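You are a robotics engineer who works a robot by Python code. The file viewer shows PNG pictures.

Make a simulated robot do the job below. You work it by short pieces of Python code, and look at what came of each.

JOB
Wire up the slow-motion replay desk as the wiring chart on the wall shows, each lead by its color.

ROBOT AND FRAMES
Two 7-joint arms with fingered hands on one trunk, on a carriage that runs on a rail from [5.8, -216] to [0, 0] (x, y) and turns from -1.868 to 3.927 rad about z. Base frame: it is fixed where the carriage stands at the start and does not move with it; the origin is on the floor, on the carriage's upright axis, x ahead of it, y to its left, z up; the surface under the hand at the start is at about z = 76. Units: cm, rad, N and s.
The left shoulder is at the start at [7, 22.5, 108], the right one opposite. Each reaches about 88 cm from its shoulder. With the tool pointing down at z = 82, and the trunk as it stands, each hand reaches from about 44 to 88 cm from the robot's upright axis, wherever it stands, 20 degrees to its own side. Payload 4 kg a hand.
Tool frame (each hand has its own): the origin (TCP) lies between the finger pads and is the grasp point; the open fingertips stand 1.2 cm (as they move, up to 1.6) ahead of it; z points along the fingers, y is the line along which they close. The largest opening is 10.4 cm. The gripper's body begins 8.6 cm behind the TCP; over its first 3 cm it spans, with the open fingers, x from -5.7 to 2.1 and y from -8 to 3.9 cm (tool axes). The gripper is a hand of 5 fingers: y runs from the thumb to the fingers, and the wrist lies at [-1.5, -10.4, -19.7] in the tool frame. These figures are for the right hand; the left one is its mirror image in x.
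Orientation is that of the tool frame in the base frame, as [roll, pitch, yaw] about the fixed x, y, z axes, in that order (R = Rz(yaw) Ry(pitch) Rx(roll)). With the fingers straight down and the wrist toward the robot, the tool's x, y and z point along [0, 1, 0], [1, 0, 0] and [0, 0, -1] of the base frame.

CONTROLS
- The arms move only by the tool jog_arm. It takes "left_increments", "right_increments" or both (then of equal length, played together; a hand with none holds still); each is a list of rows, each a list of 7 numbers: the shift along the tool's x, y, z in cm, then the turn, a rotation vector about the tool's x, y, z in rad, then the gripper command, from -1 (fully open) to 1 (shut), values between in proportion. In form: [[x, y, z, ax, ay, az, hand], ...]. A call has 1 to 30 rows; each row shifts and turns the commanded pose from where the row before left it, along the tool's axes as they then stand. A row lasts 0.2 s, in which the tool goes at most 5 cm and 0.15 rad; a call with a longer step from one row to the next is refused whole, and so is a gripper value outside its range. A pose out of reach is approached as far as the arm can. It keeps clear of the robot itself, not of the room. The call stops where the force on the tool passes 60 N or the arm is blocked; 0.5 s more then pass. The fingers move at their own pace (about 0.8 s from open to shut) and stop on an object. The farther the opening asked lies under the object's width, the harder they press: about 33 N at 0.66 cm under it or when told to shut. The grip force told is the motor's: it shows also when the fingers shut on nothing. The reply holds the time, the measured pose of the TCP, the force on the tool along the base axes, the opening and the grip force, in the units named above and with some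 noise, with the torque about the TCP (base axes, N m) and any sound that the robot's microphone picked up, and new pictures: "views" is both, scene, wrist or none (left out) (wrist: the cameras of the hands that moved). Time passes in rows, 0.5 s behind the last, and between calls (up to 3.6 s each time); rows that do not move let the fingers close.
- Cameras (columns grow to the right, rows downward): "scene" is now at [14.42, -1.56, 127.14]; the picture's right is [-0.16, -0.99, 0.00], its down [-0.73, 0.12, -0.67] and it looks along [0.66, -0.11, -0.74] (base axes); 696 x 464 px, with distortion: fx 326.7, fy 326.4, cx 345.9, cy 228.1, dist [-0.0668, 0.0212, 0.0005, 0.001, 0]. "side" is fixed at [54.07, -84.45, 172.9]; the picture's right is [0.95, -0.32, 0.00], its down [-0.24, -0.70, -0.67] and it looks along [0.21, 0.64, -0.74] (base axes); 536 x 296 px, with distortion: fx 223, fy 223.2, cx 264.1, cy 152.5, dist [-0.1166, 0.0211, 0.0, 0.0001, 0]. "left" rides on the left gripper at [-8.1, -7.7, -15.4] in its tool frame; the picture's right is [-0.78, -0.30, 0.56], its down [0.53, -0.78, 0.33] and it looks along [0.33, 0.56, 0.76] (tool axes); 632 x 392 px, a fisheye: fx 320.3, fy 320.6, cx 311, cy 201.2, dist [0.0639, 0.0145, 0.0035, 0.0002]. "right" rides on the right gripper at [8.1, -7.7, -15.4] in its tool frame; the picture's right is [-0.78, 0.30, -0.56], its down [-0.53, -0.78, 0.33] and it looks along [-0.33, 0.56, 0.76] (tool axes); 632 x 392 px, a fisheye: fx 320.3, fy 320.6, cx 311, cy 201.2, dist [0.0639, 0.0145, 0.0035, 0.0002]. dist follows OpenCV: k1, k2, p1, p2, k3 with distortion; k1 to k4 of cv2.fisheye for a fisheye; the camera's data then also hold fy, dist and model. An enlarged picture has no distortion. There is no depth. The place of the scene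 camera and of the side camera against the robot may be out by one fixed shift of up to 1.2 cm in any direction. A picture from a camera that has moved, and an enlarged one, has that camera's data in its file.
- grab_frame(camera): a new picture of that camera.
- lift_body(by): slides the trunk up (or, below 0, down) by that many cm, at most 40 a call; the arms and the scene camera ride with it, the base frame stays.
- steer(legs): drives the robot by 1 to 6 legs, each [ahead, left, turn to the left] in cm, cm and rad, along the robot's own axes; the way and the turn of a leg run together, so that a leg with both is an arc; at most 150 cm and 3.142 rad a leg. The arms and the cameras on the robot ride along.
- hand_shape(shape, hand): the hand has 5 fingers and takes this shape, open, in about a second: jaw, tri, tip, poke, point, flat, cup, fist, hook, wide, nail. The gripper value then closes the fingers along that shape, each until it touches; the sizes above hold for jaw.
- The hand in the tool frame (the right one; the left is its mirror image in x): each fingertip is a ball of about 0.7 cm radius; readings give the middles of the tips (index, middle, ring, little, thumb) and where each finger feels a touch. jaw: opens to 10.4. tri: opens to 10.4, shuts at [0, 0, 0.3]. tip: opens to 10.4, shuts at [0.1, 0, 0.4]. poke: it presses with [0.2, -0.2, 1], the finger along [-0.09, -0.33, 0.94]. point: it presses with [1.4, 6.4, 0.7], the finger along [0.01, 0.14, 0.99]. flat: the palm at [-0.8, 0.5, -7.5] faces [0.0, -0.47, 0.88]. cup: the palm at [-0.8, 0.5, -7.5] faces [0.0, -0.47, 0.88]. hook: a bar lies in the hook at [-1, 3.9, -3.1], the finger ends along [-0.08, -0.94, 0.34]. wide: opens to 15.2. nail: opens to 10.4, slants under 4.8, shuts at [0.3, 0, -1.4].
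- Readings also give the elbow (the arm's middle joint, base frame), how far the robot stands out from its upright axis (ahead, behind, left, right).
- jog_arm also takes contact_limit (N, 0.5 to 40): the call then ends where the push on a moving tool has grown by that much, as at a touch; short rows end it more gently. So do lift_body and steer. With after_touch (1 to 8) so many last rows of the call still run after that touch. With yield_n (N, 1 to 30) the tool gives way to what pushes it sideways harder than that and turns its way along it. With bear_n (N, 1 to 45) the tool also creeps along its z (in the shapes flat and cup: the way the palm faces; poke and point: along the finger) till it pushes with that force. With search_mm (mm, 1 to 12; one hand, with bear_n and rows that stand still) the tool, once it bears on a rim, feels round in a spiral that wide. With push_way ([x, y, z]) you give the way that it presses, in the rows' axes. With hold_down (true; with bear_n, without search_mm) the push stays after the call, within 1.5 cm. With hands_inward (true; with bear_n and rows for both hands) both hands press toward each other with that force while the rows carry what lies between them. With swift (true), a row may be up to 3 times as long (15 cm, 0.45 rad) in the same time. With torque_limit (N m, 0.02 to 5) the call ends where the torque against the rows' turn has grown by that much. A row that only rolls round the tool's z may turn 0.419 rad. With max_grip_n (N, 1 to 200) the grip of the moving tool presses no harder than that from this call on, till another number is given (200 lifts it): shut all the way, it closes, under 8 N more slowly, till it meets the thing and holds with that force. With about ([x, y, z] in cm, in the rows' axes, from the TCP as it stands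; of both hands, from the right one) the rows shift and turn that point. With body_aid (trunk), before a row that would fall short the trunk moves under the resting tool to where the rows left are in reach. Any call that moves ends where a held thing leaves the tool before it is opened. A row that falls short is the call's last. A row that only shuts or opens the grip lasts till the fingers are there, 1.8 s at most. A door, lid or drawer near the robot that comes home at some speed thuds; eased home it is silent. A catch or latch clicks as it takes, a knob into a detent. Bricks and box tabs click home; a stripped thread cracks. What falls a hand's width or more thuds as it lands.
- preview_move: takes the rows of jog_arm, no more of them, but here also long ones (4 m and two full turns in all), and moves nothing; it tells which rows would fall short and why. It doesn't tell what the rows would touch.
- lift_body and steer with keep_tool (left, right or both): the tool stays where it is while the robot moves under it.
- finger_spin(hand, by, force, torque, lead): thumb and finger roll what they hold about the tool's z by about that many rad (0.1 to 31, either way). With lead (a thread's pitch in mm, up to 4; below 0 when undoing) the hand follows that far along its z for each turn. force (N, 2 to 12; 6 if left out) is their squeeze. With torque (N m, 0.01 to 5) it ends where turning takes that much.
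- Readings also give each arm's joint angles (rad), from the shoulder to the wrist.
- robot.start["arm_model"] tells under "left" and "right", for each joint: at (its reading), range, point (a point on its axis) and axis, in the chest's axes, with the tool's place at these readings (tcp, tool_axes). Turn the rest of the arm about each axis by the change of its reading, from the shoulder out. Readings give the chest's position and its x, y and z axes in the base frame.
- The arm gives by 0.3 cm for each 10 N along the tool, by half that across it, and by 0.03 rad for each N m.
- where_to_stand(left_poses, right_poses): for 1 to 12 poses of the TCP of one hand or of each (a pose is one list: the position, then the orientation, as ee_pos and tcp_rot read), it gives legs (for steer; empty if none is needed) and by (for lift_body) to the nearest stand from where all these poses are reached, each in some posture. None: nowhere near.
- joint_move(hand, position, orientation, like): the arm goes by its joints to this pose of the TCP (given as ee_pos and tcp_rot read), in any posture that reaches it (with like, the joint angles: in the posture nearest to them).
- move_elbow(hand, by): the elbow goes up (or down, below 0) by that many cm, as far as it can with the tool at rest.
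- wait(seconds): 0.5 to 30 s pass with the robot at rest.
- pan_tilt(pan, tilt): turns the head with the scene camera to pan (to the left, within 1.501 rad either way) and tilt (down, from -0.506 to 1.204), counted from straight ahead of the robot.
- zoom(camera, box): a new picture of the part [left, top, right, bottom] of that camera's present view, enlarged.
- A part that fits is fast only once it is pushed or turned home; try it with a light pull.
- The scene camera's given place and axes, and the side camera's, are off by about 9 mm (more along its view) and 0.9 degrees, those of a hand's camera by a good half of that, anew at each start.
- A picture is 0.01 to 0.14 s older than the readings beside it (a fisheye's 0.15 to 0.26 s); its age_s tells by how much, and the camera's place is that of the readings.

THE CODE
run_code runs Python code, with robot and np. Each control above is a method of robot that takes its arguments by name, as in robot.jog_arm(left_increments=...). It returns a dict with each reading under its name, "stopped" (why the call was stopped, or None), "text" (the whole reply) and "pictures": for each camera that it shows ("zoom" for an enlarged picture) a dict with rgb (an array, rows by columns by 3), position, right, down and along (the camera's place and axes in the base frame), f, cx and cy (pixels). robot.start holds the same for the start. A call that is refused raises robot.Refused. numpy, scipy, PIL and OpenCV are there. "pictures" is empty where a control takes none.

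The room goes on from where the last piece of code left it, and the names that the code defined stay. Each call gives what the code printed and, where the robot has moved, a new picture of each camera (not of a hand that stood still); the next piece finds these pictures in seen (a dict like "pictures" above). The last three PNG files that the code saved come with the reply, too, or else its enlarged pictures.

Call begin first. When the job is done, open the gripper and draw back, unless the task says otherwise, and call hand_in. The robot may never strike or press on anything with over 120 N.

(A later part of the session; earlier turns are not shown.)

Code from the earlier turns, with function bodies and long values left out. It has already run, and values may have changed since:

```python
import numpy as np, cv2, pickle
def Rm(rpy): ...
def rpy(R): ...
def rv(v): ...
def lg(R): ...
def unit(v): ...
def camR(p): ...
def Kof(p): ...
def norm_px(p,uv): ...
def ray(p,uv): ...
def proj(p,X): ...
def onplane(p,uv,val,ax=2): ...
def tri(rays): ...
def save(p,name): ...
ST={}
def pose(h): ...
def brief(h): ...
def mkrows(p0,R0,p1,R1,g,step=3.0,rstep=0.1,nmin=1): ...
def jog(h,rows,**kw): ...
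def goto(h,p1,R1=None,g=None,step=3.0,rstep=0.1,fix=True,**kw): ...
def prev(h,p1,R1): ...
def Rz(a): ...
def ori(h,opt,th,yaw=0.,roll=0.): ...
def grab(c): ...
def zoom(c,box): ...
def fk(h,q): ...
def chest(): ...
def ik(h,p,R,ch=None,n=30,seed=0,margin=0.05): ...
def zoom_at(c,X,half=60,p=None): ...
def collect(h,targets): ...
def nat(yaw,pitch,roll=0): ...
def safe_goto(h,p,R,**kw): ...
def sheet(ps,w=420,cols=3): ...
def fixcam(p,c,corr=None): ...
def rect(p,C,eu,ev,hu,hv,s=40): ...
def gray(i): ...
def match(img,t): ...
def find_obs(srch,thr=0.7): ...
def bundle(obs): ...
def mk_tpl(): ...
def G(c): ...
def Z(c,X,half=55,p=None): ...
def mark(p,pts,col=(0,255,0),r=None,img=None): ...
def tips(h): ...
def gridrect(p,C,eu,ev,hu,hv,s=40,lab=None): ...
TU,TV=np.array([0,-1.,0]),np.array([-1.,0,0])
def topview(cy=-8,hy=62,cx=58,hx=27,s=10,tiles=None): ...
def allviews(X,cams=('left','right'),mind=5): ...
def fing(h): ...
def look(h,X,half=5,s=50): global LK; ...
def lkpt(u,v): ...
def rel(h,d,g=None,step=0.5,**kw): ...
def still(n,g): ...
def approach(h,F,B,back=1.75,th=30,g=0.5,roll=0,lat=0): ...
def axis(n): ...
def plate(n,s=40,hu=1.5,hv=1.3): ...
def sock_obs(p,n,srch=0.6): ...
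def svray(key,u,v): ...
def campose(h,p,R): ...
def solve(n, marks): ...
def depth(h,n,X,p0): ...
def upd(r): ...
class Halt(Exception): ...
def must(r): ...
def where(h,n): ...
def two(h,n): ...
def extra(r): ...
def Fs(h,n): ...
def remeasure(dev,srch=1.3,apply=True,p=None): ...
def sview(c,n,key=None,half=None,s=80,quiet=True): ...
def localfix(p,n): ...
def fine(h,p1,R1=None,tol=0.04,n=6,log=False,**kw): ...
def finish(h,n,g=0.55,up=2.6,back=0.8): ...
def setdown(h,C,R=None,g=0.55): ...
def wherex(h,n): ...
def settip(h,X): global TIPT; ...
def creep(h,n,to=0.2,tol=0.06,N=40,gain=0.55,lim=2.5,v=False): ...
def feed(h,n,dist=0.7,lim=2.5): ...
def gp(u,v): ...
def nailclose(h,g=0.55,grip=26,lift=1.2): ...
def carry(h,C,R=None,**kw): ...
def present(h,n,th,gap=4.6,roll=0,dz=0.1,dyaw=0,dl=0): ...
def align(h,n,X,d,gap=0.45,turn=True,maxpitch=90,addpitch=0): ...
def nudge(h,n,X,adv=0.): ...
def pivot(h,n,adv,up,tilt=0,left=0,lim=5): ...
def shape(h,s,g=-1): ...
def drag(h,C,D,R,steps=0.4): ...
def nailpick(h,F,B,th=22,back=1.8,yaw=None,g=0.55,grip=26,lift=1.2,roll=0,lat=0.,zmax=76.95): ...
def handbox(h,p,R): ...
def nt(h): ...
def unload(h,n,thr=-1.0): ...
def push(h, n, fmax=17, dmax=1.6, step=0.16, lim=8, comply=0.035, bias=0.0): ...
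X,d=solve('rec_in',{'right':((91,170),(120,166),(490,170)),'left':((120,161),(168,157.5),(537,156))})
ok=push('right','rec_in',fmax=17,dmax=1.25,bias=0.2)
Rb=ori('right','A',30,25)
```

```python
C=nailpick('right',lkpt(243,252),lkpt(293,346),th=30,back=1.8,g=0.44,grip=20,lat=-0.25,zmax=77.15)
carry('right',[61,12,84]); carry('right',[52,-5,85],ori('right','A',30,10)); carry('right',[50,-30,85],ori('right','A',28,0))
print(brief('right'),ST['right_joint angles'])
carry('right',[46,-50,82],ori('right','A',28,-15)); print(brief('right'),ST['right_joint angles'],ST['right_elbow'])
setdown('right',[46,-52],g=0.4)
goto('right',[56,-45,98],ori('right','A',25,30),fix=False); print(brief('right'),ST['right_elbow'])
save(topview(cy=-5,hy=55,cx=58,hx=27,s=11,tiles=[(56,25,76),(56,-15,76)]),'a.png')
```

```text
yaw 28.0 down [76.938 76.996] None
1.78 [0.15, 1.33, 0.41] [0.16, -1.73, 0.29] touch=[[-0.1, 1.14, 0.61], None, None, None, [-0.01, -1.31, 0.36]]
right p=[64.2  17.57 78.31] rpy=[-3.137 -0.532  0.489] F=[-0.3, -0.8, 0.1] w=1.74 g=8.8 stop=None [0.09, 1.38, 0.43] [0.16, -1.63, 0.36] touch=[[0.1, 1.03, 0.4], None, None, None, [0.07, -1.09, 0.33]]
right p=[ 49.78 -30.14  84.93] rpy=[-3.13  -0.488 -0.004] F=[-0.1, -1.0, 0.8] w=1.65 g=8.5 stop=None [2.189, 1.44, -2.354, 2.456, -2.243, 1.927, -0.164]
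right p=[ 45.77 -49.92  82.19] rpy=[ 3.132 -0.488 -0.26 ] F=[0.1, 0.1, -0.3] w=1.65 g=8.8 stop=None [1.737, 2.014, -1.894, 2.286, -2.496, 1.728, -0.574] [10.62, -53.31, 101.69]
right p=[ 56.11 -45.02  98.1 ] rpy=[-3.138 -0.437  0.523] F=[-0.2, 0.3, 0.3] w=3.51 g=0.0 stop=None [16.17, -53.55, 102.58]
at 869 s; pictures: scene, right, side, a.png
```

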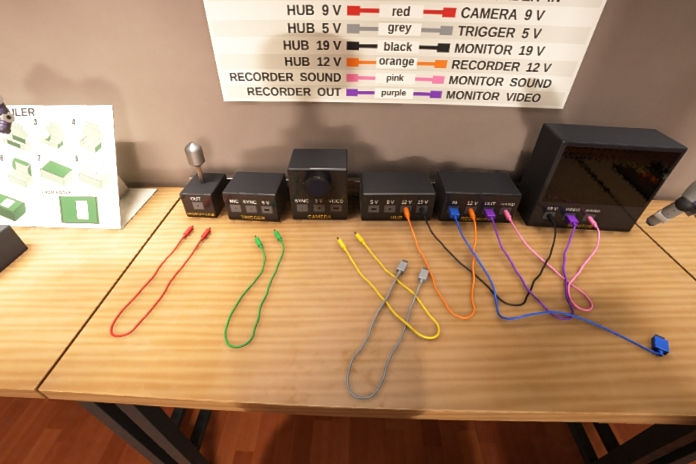

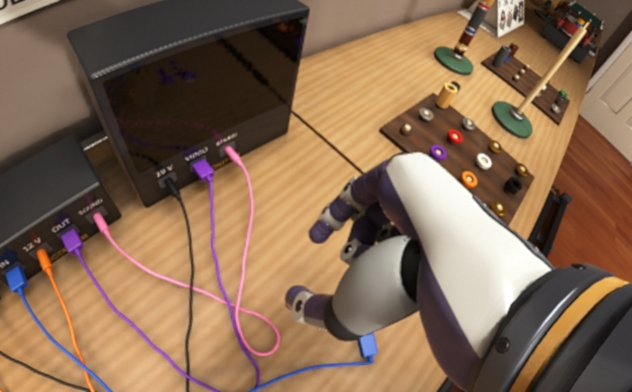

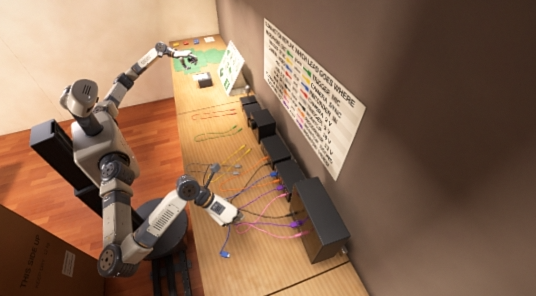

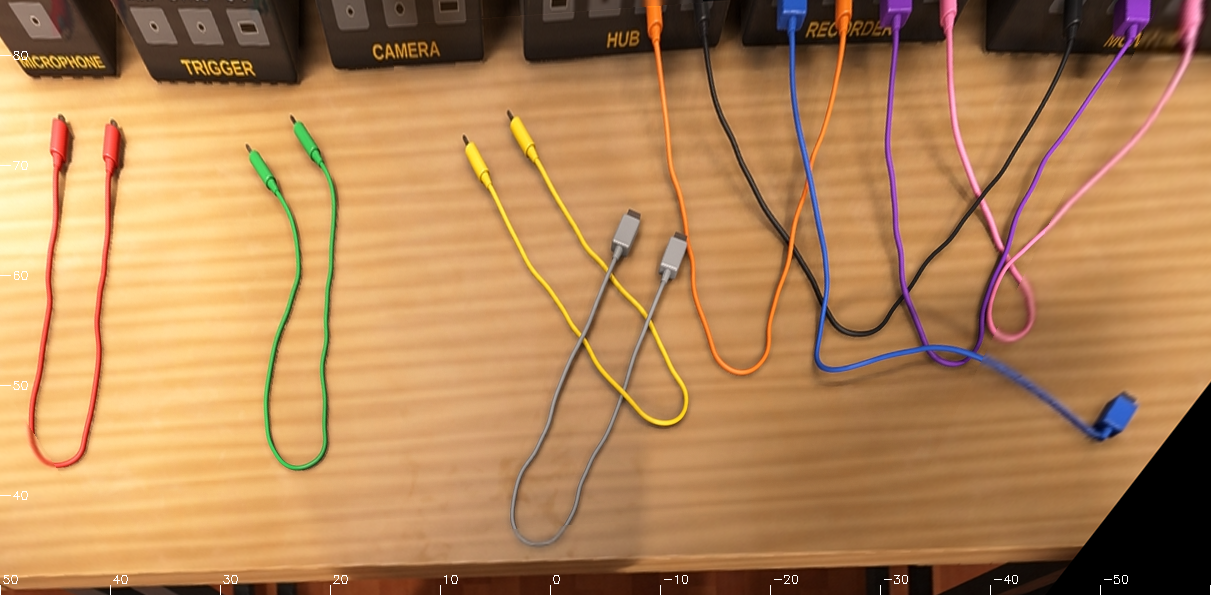

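```python
print(safe_goto('right',[58,-8,102],nat(25,30,10),fix=False),ST['right_elbow'])
print(safe_goto('left',[42,52,106],nat(10,25,0),fix=False),ST['left_elbow'])
r=upd(robot.steer(legs=[[0,0,-0.61]])); print(r['stopped'],ST['robot x, y, heading'],brief('left'),brief('right'),ST['left_elbow'],ST['right_elbow'])
upd(robot.pan_tilt(pan=0.55,tilt=0.7))
print(ST['left_joint angles'],ST['right_joint angles'])
for P in ([70,26,76],[77,44,79],[78,13,79],[64,-7,77]):
    sols=ik('left',P,ori('left','A',20,0),n=25)
    sols=sorted([s for s in sols if s[1][2]>97],key=lambda s:abs(s[1][2]-104))[:3]
    for q,e in sols: print(P,q.round(2),e.round(0))
```

```text
True [30.8, -48.48, 106.92]
True [-3.92, 57.69, 106.17]
None [0.09, -0.41, -0.313] left p=[ 64.36  17.87 105.93] rpy=[2.708 0.004 1.125] F=[0.7, -0.5, 0.2] w=3.12 g=0.0 stop=None right p=[ 42.45 -39.99 101.81] rpy=[ 2.618 -0.176  1.39 ] F=[-0.2, 0.4, 0.8] w=3.51 g=0.1 stop=None [29.87, 49.05, 106.28] [-2.88, -57.38, 106.72]
[1.599, 1.436, -1.138, 2.005, 1.281, -1.014, 0.525] [1.773, 1.391, -1.48, 2.325, -2.241, 0.939, -1.967]
[70, 26, 76] [ 1.4   0.98 -1.66  1.56 -2.3   1.7  -0.51] [ 41.  39. 102.]
[70, 26, 76] [ 1.2   0.97 -1.37  1.56  0.71 -1.78  2.54] [40. 39. 98.]
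[77, 44, 79] [ 1.36  1.11 -1.51  1.14  0.81 -1.4   2.15] [ 38.  42. 102.]
[77, 44, 79] [ 1.86  1.01 -2.37  1.14 -1.96  1.17 -0.84] [ 40.  40. 109.]
[77, 44, 79] [ 1.88  0.22  2.4   1.14 -0.    0.44 -1.48] [ 46.  18. 114.]
[78, 13, 79] [ 1.41  0.52 -1.53  1.03 -2.33  1.75 -0.65] [ 47.  25. 101.]
[78, 13, 79] [ 1.83 -0.29  2.5   1.03 -0.04  0.84 -1.02] [ 42.   1. 112.]
[64, -7, 77] [ 1.49  0.17 -1.76  1.19 -2.02  1.93 -0.15] [ 47.  12. 102.]
[64, -7, 77] [ 1.46  0.17 -1.72  1.19 -2.06  1.95 -0.16] [ 47.  13. 101.]
[64, -7, 77] [ 1.77  0.03 -2.28  1.19 -1.52  1.6  -0.08] [ 45.   8. 111.]
at 877 s; pictures: scene, right, left, side
```

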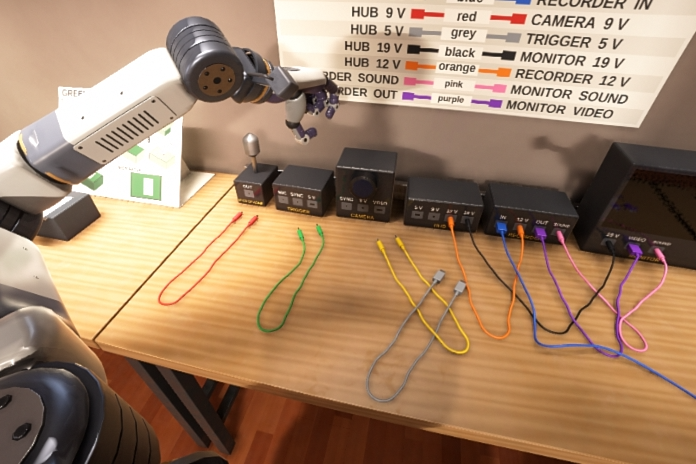

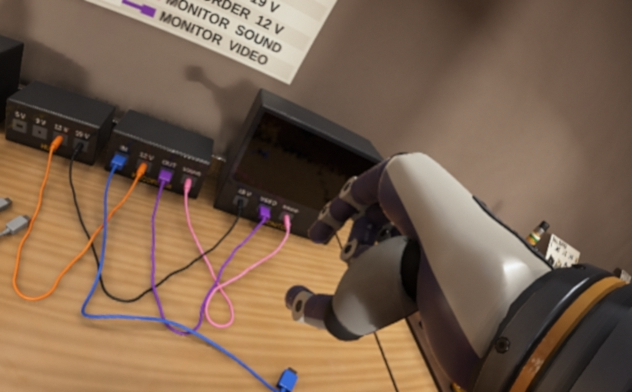

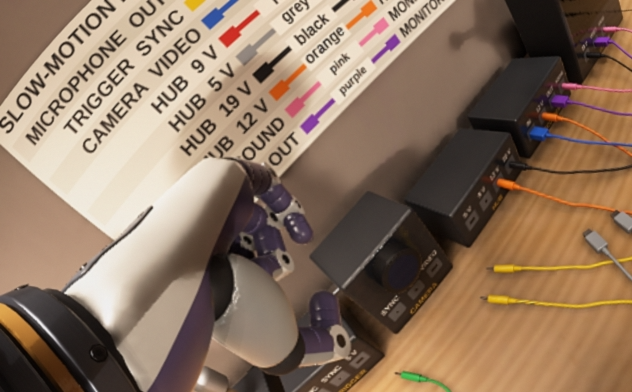

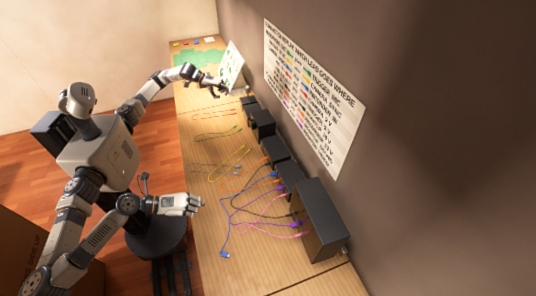

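```python
print(safe_goto('left',[54,26,106],nat(0,25,0),fix=False),ST['left_elbow'])
RL=ori('left','A',22,0)
try:
    r=upd(robot.joint_move(hand='left',position=[58,28,102],orientation=[float(x) for x in rpy(RL)],like=[1.6,1.4,-1.6,2.0,-2.3,1.7,-0.6])); print(r['stopped'],brief('left'),ST['left_joint angles'],ST['left_elbow'])
except robot.Refused as e: print('refused',e)
```

```text
True [21.2, 52.12, 106.17]
None left p=[ 58.03  27.92 101.91] rpy=[-3.141  0.381 -3.141] F=[0.8, 0.8, -0.1] w=3.12 g=0.1 stop=None [2.505, 1.136, -2.218, 2.018, -1.806, 2.018, -0.532] [32.36, 44.86, 117.39]
at 885 s; pictures: scene, left, side
```

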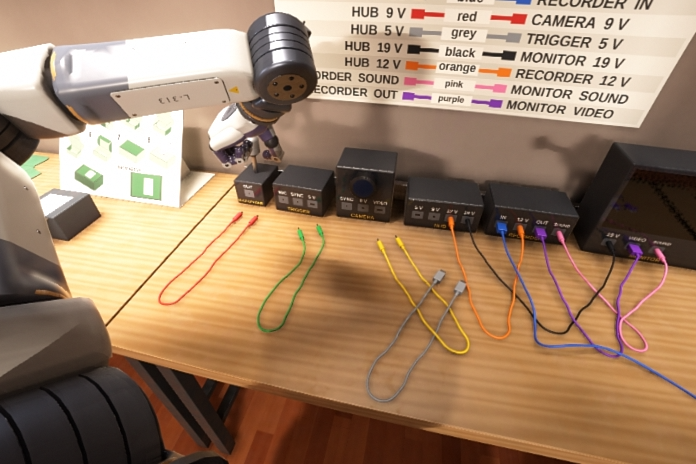

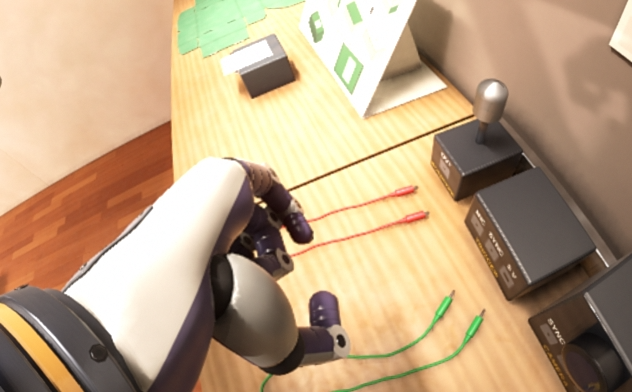

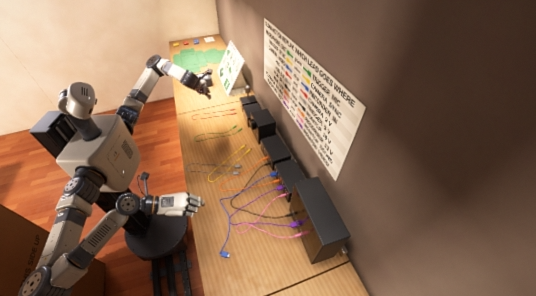

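```python
jog('left',still(2,0.55))
print(safe_goto('left',[66,24.5,82.5],ori('left','A',22,25),fix=False),brief('left'),ST['left_elbow'],ST['left_joint angles'])
im=look('left',[70.5,25,76.68],7,40)
sc=gridrect(Z('scene',[70.5,25,76.68],58),[70.5,25,76.68],TU,TV,7,7,40)
save(np.hstack([im,sc]),'a.png')
```

```text
True left p=[66.05 24.53 82.59] rpy=[ 3.139  0.387 -2.708] F=[-0.4, -0.2, 0.8] w=2.35 g=0.1 stop=None [43.2, 33.88, 112.96] [1.943, 0.782, -2.286, 1.56, -1.717, 1.749, -0.017]
at 888 s; pictures: scene, left, side, a.png
```

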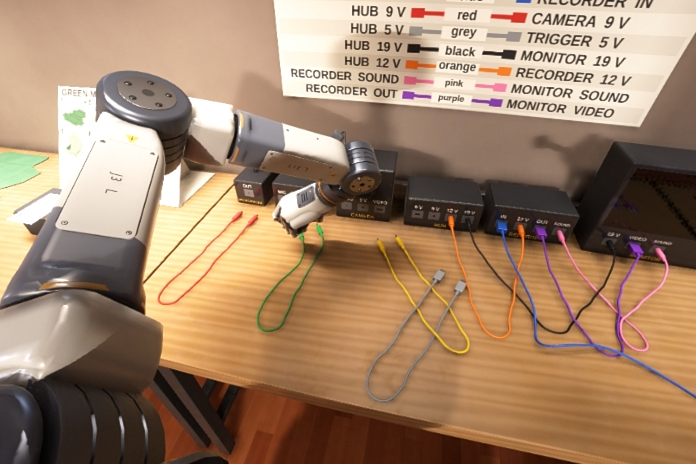

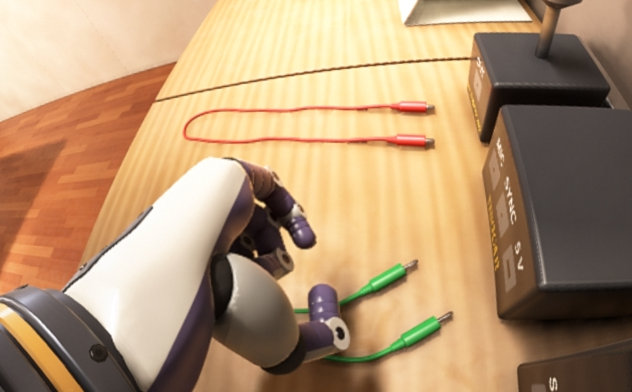

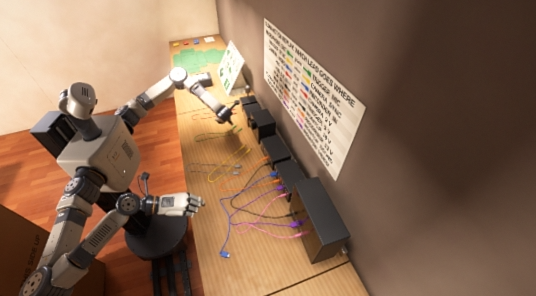

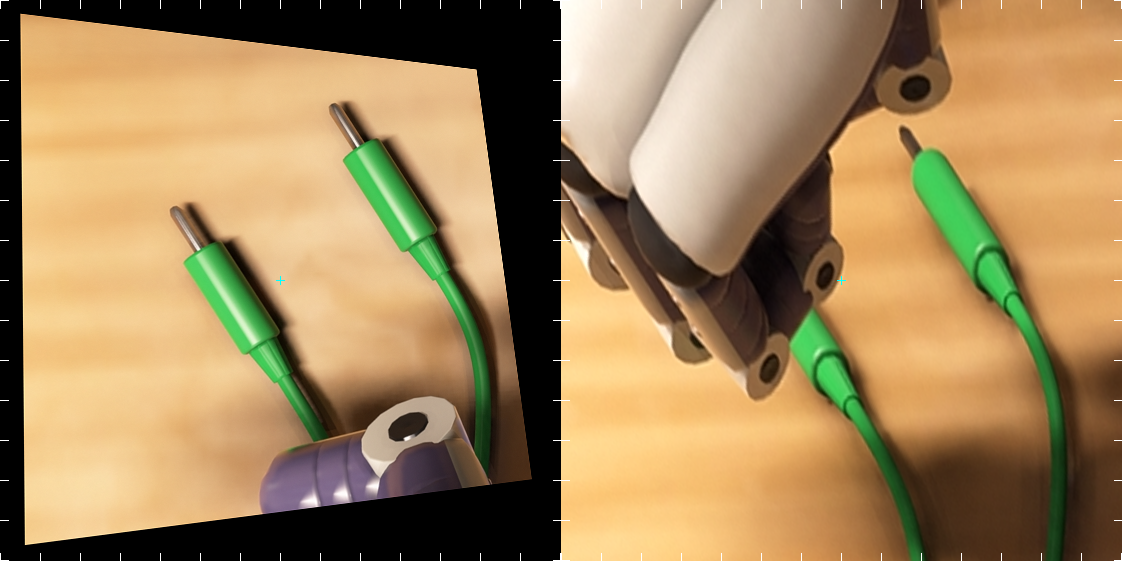

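```python
import inspect
print(brief('left')); print(brief('right'))
print(LK[0],LK[1],LK[2])
save(look('left',[70.5,24.5,76.7],7,40),'a.png')
r=robot.grab_frame(camera='scene'); save(r['pictures']['scene']['rgb'],'b.png')
r=robot.grab_frame(camera='left'); save(r['pictures']['left']['rgb'],'c.png')
```

```text
left p=[66.05 24.53 82.59] rpy=[ 3.139  0.387 -2.708] F=[-0.4, -0.2, 0.8] w=2.35 g=0.1 stop=None
right p=[ 42.55 -40.09 101.89] rpy=[ 2.62  -0.175  1.39 ] F=[0.5, 0.0, -0.3] w=3.51 g=0.1 stop=None
[70.5  25.   76.68] 7 40
at 888 s; pictures: a.png, b.png, c.png
```

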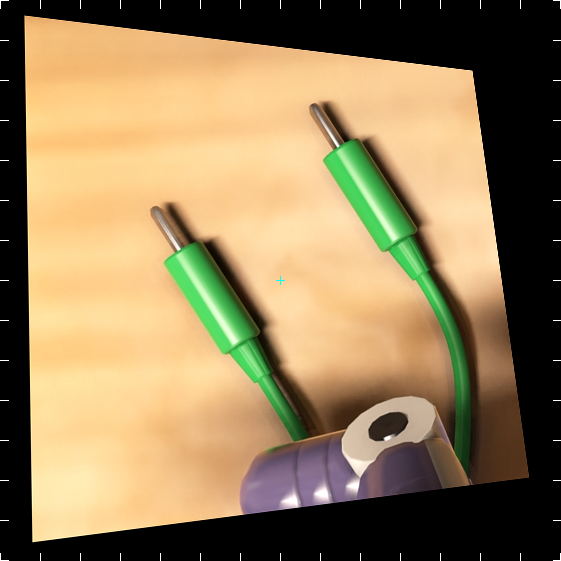

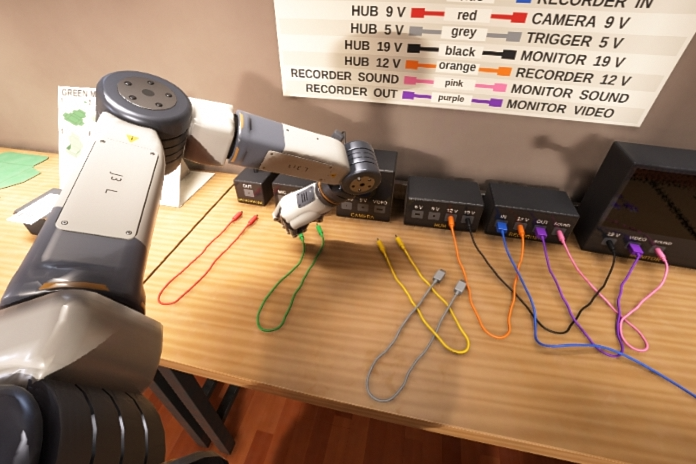

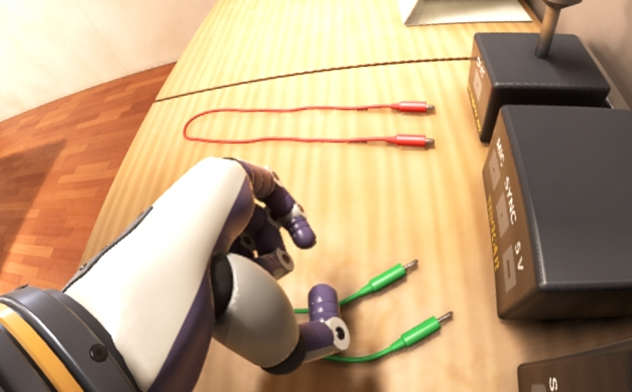

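```python
F=lkpt(183,252); B=lkpt(243,343); print(F,B)
F2=lkpt(341,149); B2=lkpt(401,241); print(F2,B2)
GRF,GRB=F2,B2
h='left'
C=nailpick(h,F,B,th=22,back=1.7,g=0.55,lat=0.4)
save(Z(h,pose(h)[0]+[0.8,0.4,0.5],70)['rgb'],'a.png')
```

```text
[71.2   26.925 76.7  ] [68.925 25.425 76.7  ]
[73.775 22.975 76.7  ] [71.475 21.475 76.7  ]
yaw 33.4 down [77.093 77.202] [None, None, None, None, [0.2, -4.86, -1.38]]
Traceback (most recent call last):
  File "code113", line 5, in <module>
    C=nailpick(h,F,B,th=22,back=1.7,g=0.55,lat=0.4)
  File "code76", line 11, in nailpick
    if T[[0,4],2].mean()>zmax: raise Halt('tips stand too high')
                               ^^^^^^^^^^^^^^^^^^^^^^^^^^^^^^^^^
Halt: tips stand too high
at 893 s; pictures: scene, left, side
```

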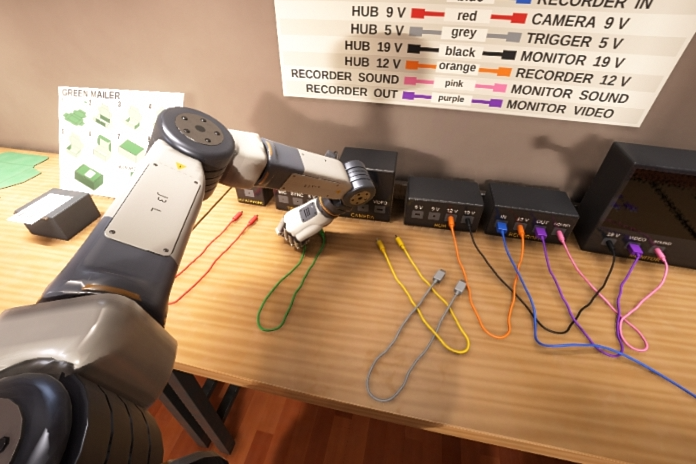

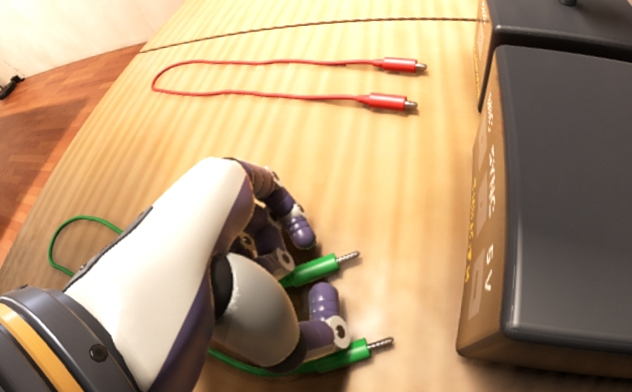

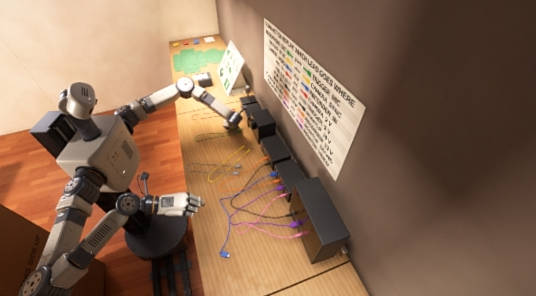

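```python
print(brief(h),fing(h)); print(np.array(tips(h)))
save(Z(h,[70.5,25,76.7],90)['rgb'],'a.png')
save(look('left',[70.5,24.5,76.7],7,40),'b.png')
```

```text
left p=[69.79 26.61 75.74] rpy=[-3.135  0.382 -2.56 ] F=[0.1, -0.1, -0.2] w=2.36 g=0.1 stop=None [-0.35, 1.9, -1.33] [-0.28, -1.91, -1.45] touch=[None, None, None, None, [0.2, -4.86, -1.38]]
[[68.602 28.114 77.093]
 [67.849 24.952 79.79 ]
 [66.512 23.672 79.923]
 [65.452 22.873 80.135]
 [70.596 24.865 77.202]]
at 893 s; pictures: a.png, b.png
```

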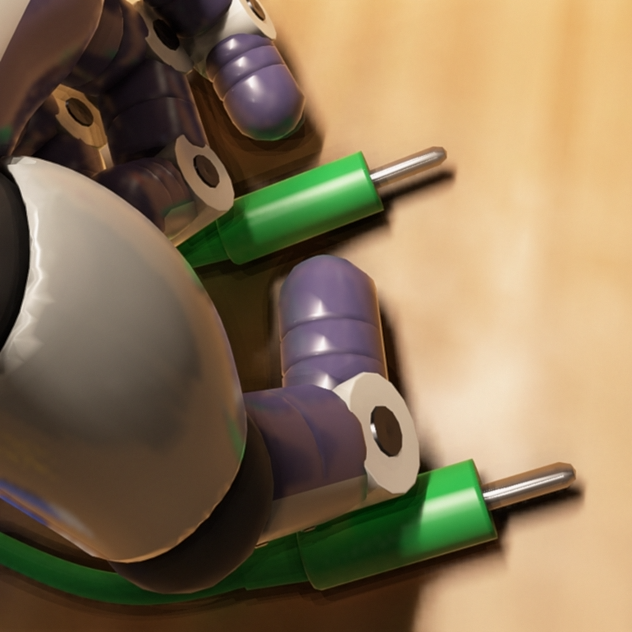

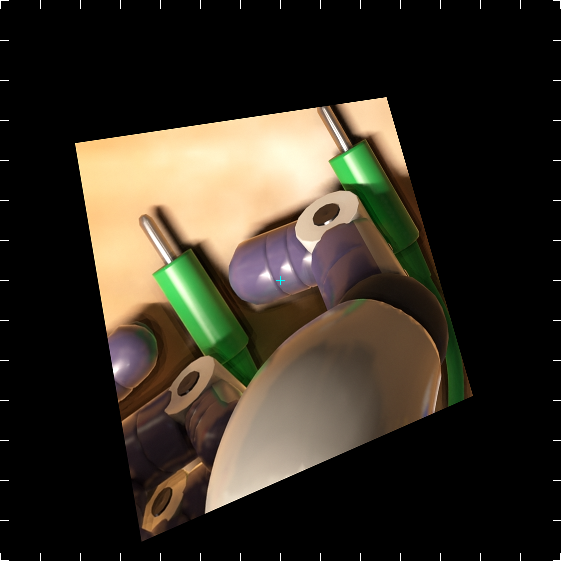

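```python
d=unit((F-B)*[1,1,0]); lft=np.array([-d[1],d[0],0])
rel(h,[0,0,0.12]); rel(h,lft*0.9,step=0.15,contact_limit=4)
p,R=pose(h); dn=list(R.T@[0,0,-1.])
rel(h,[0,0,-0.6],step=0.12,contact_limit=2.5)
jog(h,still(4,0.55),bear_n=3,push_way=dn)
print(brief(h),fing(h)); print(np.array(tips(h))[[0,4]])
save(Z(h,[70.5,25.5,76.7],90)['rgb'],'a.png')
```

```text
left p=[69.27 27.37 75.33] rpy=[-3.135  0.383 -2.56 ] F=[0.8, 0.3, 3.7] w=2.37 g=0.1 stop=None [-0.25, 1.89, -1.37] [-0.3, -1.95, -1.44] touch=[[0.31, 1.98, -0.89], None, None, None, [0.14, -2.15, -0.82]]
[[67.997 28.805 76.683]
 [70.115 25.603 76.79 ]]
at 899 s; pictures: scene, left, side, a.png
```

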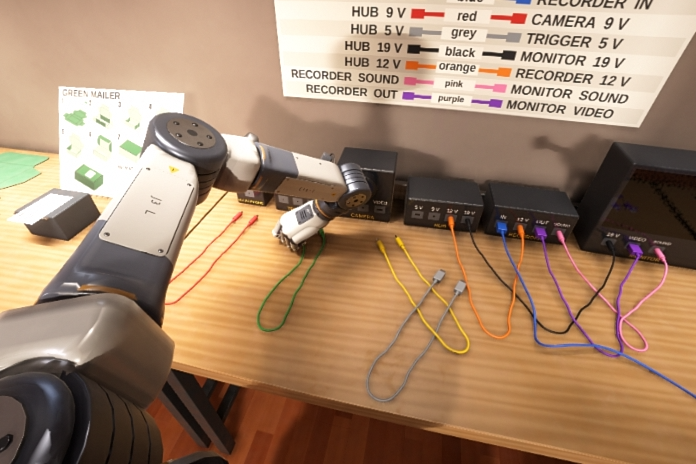

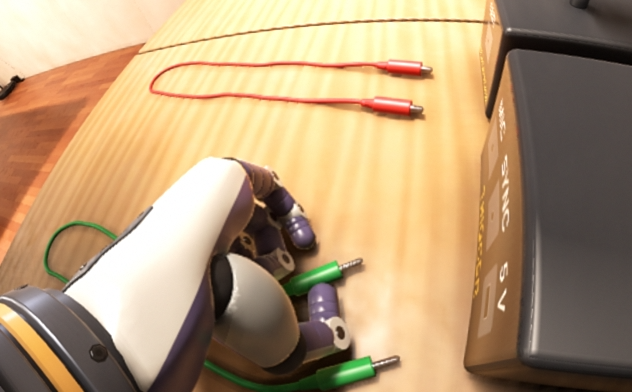

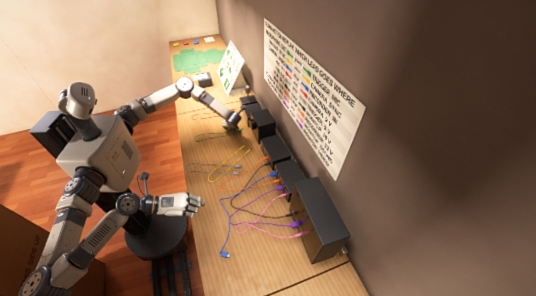

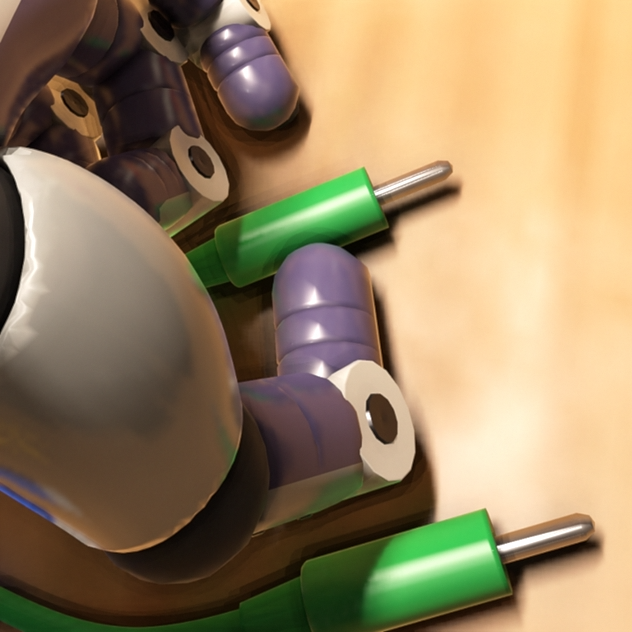

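```python
nailclose(h)
save(Z(h,pose(h)[0]+pose(h)[1]@nt(h)+[0.8,0.4,0],80)['rgb'],'a.png')
```

```text
left p=[69.25 27.35 75.35] rpy=[-3.136  0.382 -2.56 ] F=[0.1, -0.4, 1.9] w=0.55 g=2.8 stop=None [-0.39, 0.82, -1.49] [-0.28, -1.32, -1.59] touch=[[-0.28, 0.56, -1.28], None, None, None, [-0.21, -0.68, -1.4]]
left p=[69.18 27.42 76.33] rpy=[-3.134  0.382 -2.56 ] F=[1.0, -0.4, 0.4] w=0.4 g=12.5 stop=None [-0.47, 0.71, -1.39] [-0.24, -1.28, -1.46] touch=[[-0.51, 0.36, -1.11], None, None, None, [-0.42, -0.72, -1.19]]
at 904 s; pictures: scene, left, side, a.png
```

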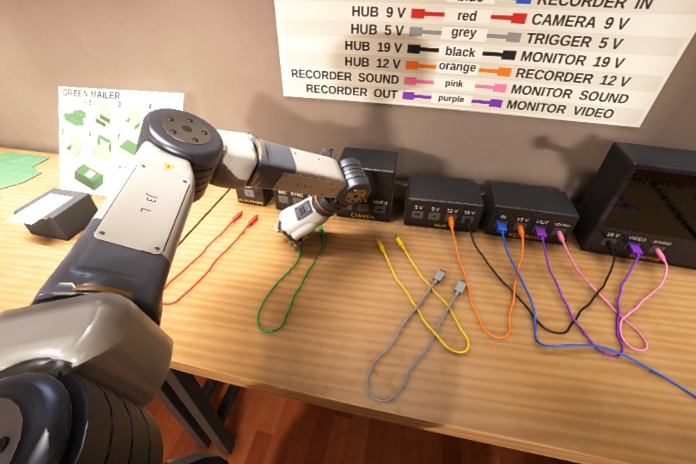

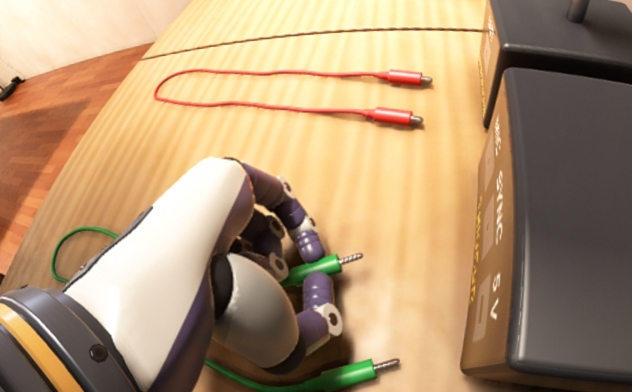

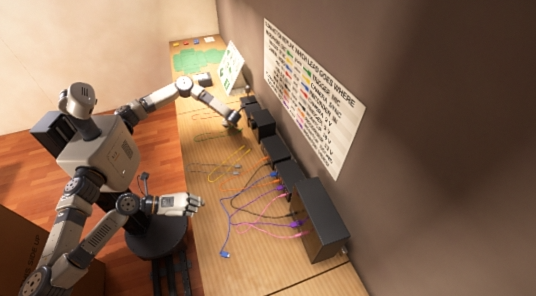

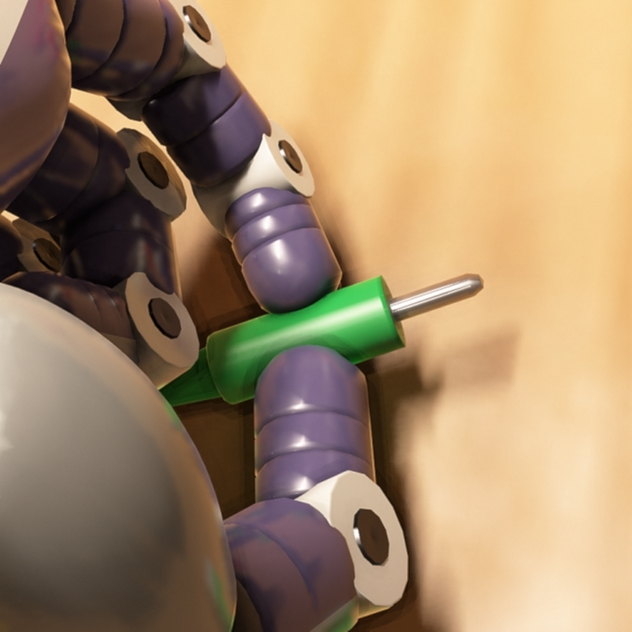

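```python
carry(h,[68,28,80.5])
carry(h,[56,33.5,80.0],ori(h,'A',22,30))
print(brief(h),fing(h))
```

```text
left p=[56.12 33.47 78.7 ] rpy=[-3.141  0.383 -2.61 ] F=[-0.8, 1.1, 0.0] w=0.35 g=11.1 stop=None [-0.47, 0.71, -1.39] [-0.34, -1.17, -1.39] touch=[[-0.52, 0.37, -1.09], None, None, None, [-0.36, -0.69, -1.24]]
at 908 s; pictures: scene, left, side
```

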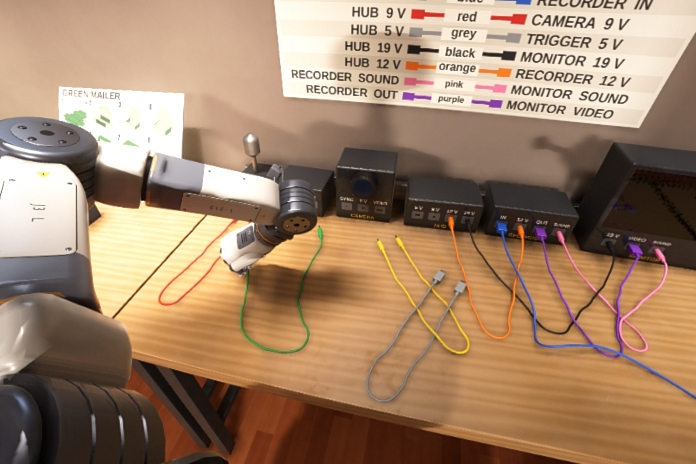

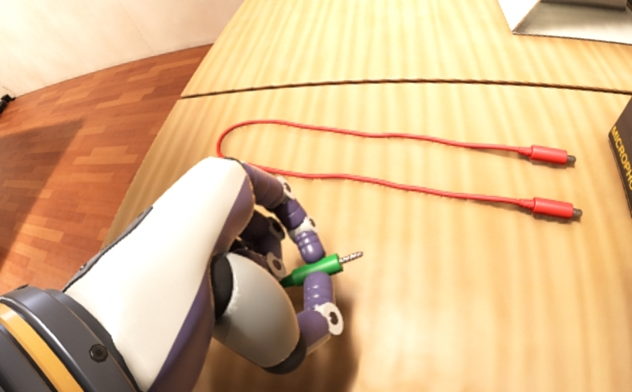

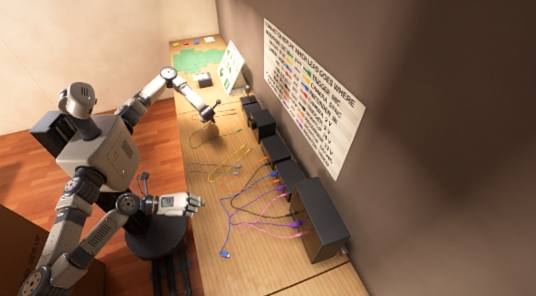

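```python
setdown(h,[55,34.5])
R=ori(h,'A',22,28)
goto(h,[68.5,20.3,82.6],R,g=0.55,step=1.5,fix=False)
print(brief(h))
save(look('left',[72.5,22.3,76.7],5,50),'a.png')
for y in (0.8,):
    print(prev('right',[65,y,93],nat(66,45,28))['text'])
```

```text
left p=[68.74 20.43 82.59] rpy=[ 3.136  0.381 -2.645] F=[0.4, -0.1, -0.6] w=2.46 g=0.1 stop=None
every row is in reach
right fingertips at the last pose, as now bent (base frame): [[66.3, 2.3, 94.2], [65.6, -3.4, 95.2], [66.7, -4.8, 94.8], [67.6, -5.7, 94.6], [63.6, -0.2, 91.3]]
at 917 s; pictures: scene, left, side, a.png
```

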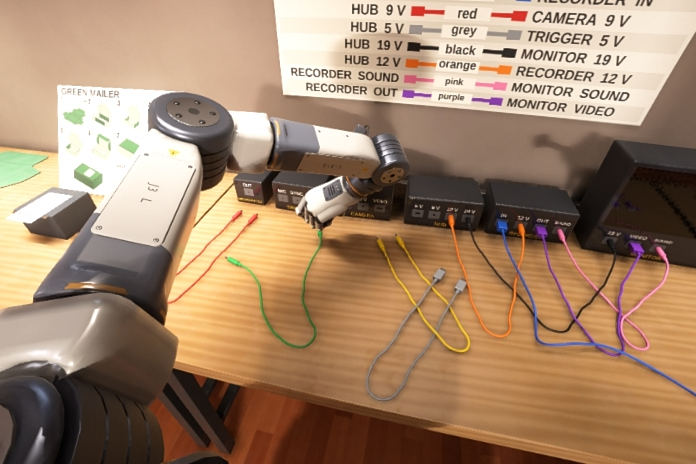

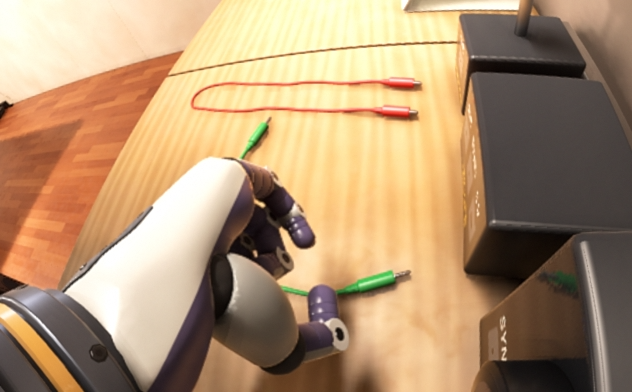

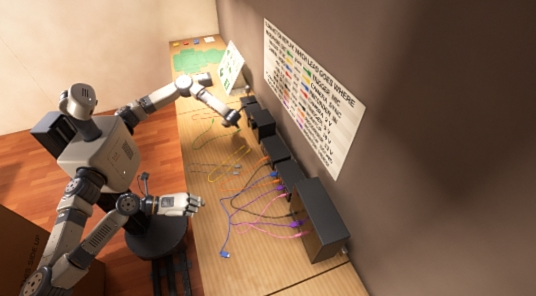

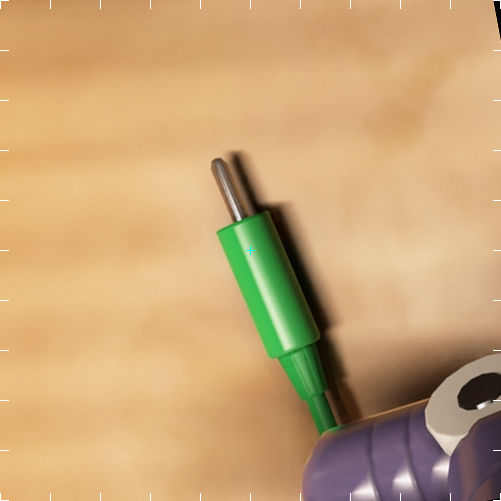

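```python
F=lkpt(243,222); B=lkpt(295,349); print(F,B)
C=nailpick(h,F,B,th=25,back=2.05,g=0.55,lat=0.0)
save(Z(h,pose(h)[0]+pose(h)[1]@nt(h)+[0.8,0.4,0],80)['rgb'],'a.png')
```

```text
[73.06 22.44 76.7 ] [70.52 21.4  76.7 ]
yaw 22.3 down [76.829 76.851] [[0.3, 2.18, -0.83], None, None, None, [0.17, -2.11, -0.8]]
0.63 [-0.37, 0.8, -1.42] [-0.34, -1.25, -1.64] touch=[[-0.22, 0.59, -1.12], None, None, None, [-0.19, -0.71, -1.43]]
left p=[71.55 21.88 76.35] rpy=[-3.137  0.436 -2.752] F=[-0.8, -0.8, -0.2] w=0.42 g=10.9 stop=None [-0.51, 0.78, -1.42] [-0.3, -1.24, -1.5] touch=[[-0.48, 0.29, -1.13], None, None, None, [-0.58, -0.77, -1.05]]
at 926 s; pictures: scene, left, side, a.png
```

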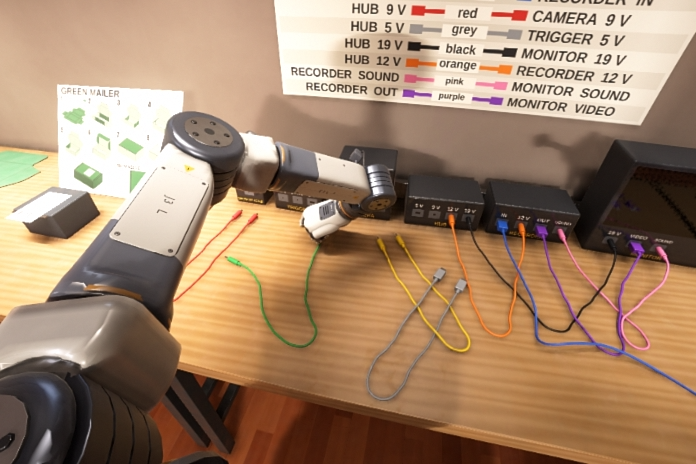

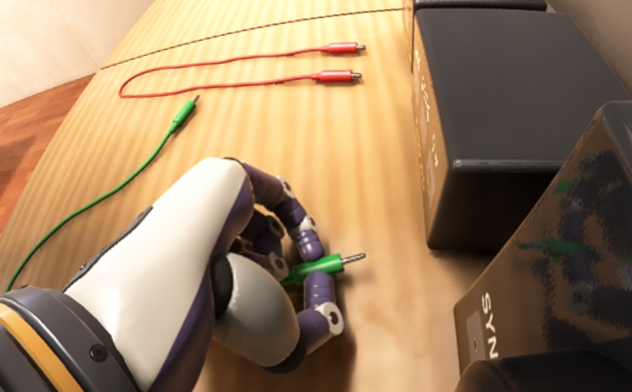

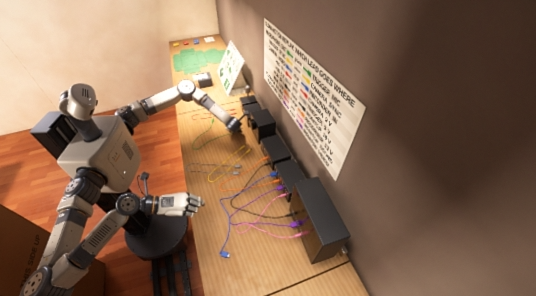

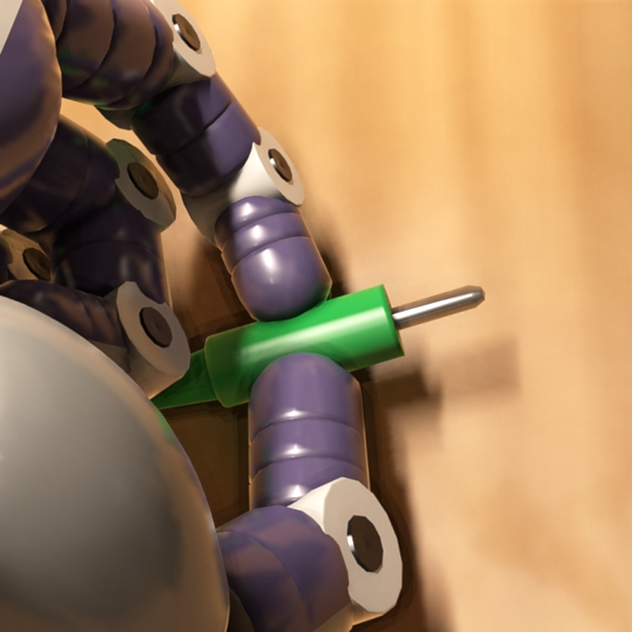

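```python
n='trg_mic'
carry(h,[70.5,24,81.5])
carry(h,[71,33.5,81.5],ori(h,'A',25,-1))
present(h,n,25,gap=4.6)
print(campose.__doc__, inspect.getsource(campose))
print(ST['right_elbow'] if 'right_elbow' in ST else [k for k in ST])
print(safe_goto('right',[52,-18,98],nat(40,40,14),step=2.5,fix=False))
print(brief('right'))
```

```text
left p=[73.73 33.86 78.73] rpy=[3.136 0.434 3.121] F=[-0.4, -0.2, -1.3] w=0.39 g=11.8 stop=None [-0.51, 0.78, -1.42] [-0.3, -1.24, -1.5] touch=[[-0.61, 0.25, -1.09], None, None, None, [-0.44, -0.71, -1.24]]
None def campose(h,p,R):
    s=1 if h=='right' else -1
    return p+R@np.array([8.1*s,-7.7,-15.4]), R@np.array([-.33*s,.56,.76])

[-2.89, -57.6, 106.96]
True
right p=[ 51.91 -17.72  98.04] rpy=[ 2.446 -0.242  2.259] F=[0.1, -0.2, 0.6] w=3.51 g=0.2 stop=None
at 933 s; pictures: scene, right, left, side
```

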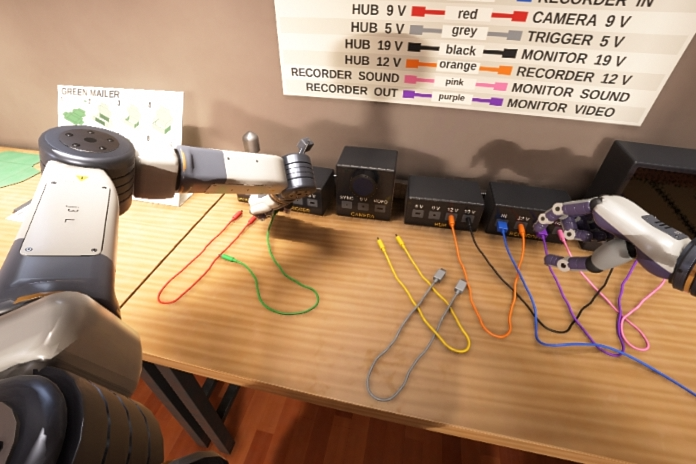

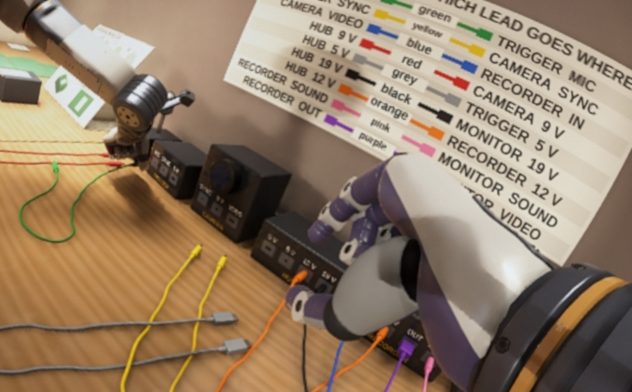

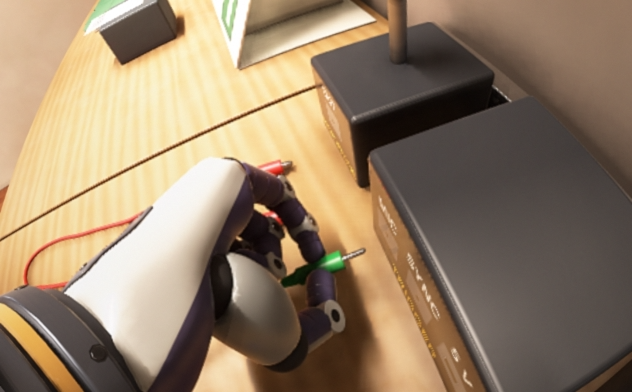

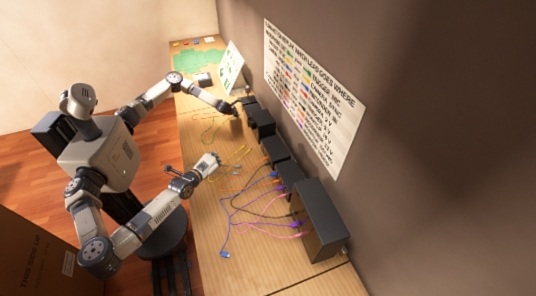

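```python
print(campose('right',np.array([65,0.8,93]),nat(66,45,28)))
print(safe_goto('right',[65,0.8,93],nat(66,45,28),step=2,fix=False,contact_limit=8))
print(brief('right'),ST['right_elbow'])
two(h,n)
```

```text
(array([ 54.158, -12.253, 101.61 ]), array([ 0.585,  0.761, -0.28 ]))
SKIP [65, 0.8, 93] right hand would fall short: row 1, 2, 3, 4, 5, 6 (row 1: joint 7 at its end (1 is at the shoulder); short by 0.3 cm and 0.017 rad; another posture of the arm reaches the last pose; with body_aid the robot looks for a place from which the rows are in reach)
False
right p=[ 51.91 -17.72  98.04] rpy=[ 2.446 -0.242  2.259] F=[0.1, -0.2, 0.6] w=3.51 g=0.2 stop=None [14.12, -53.98, 110.17]
at 933 s; pictures: scene, side, a.png
```

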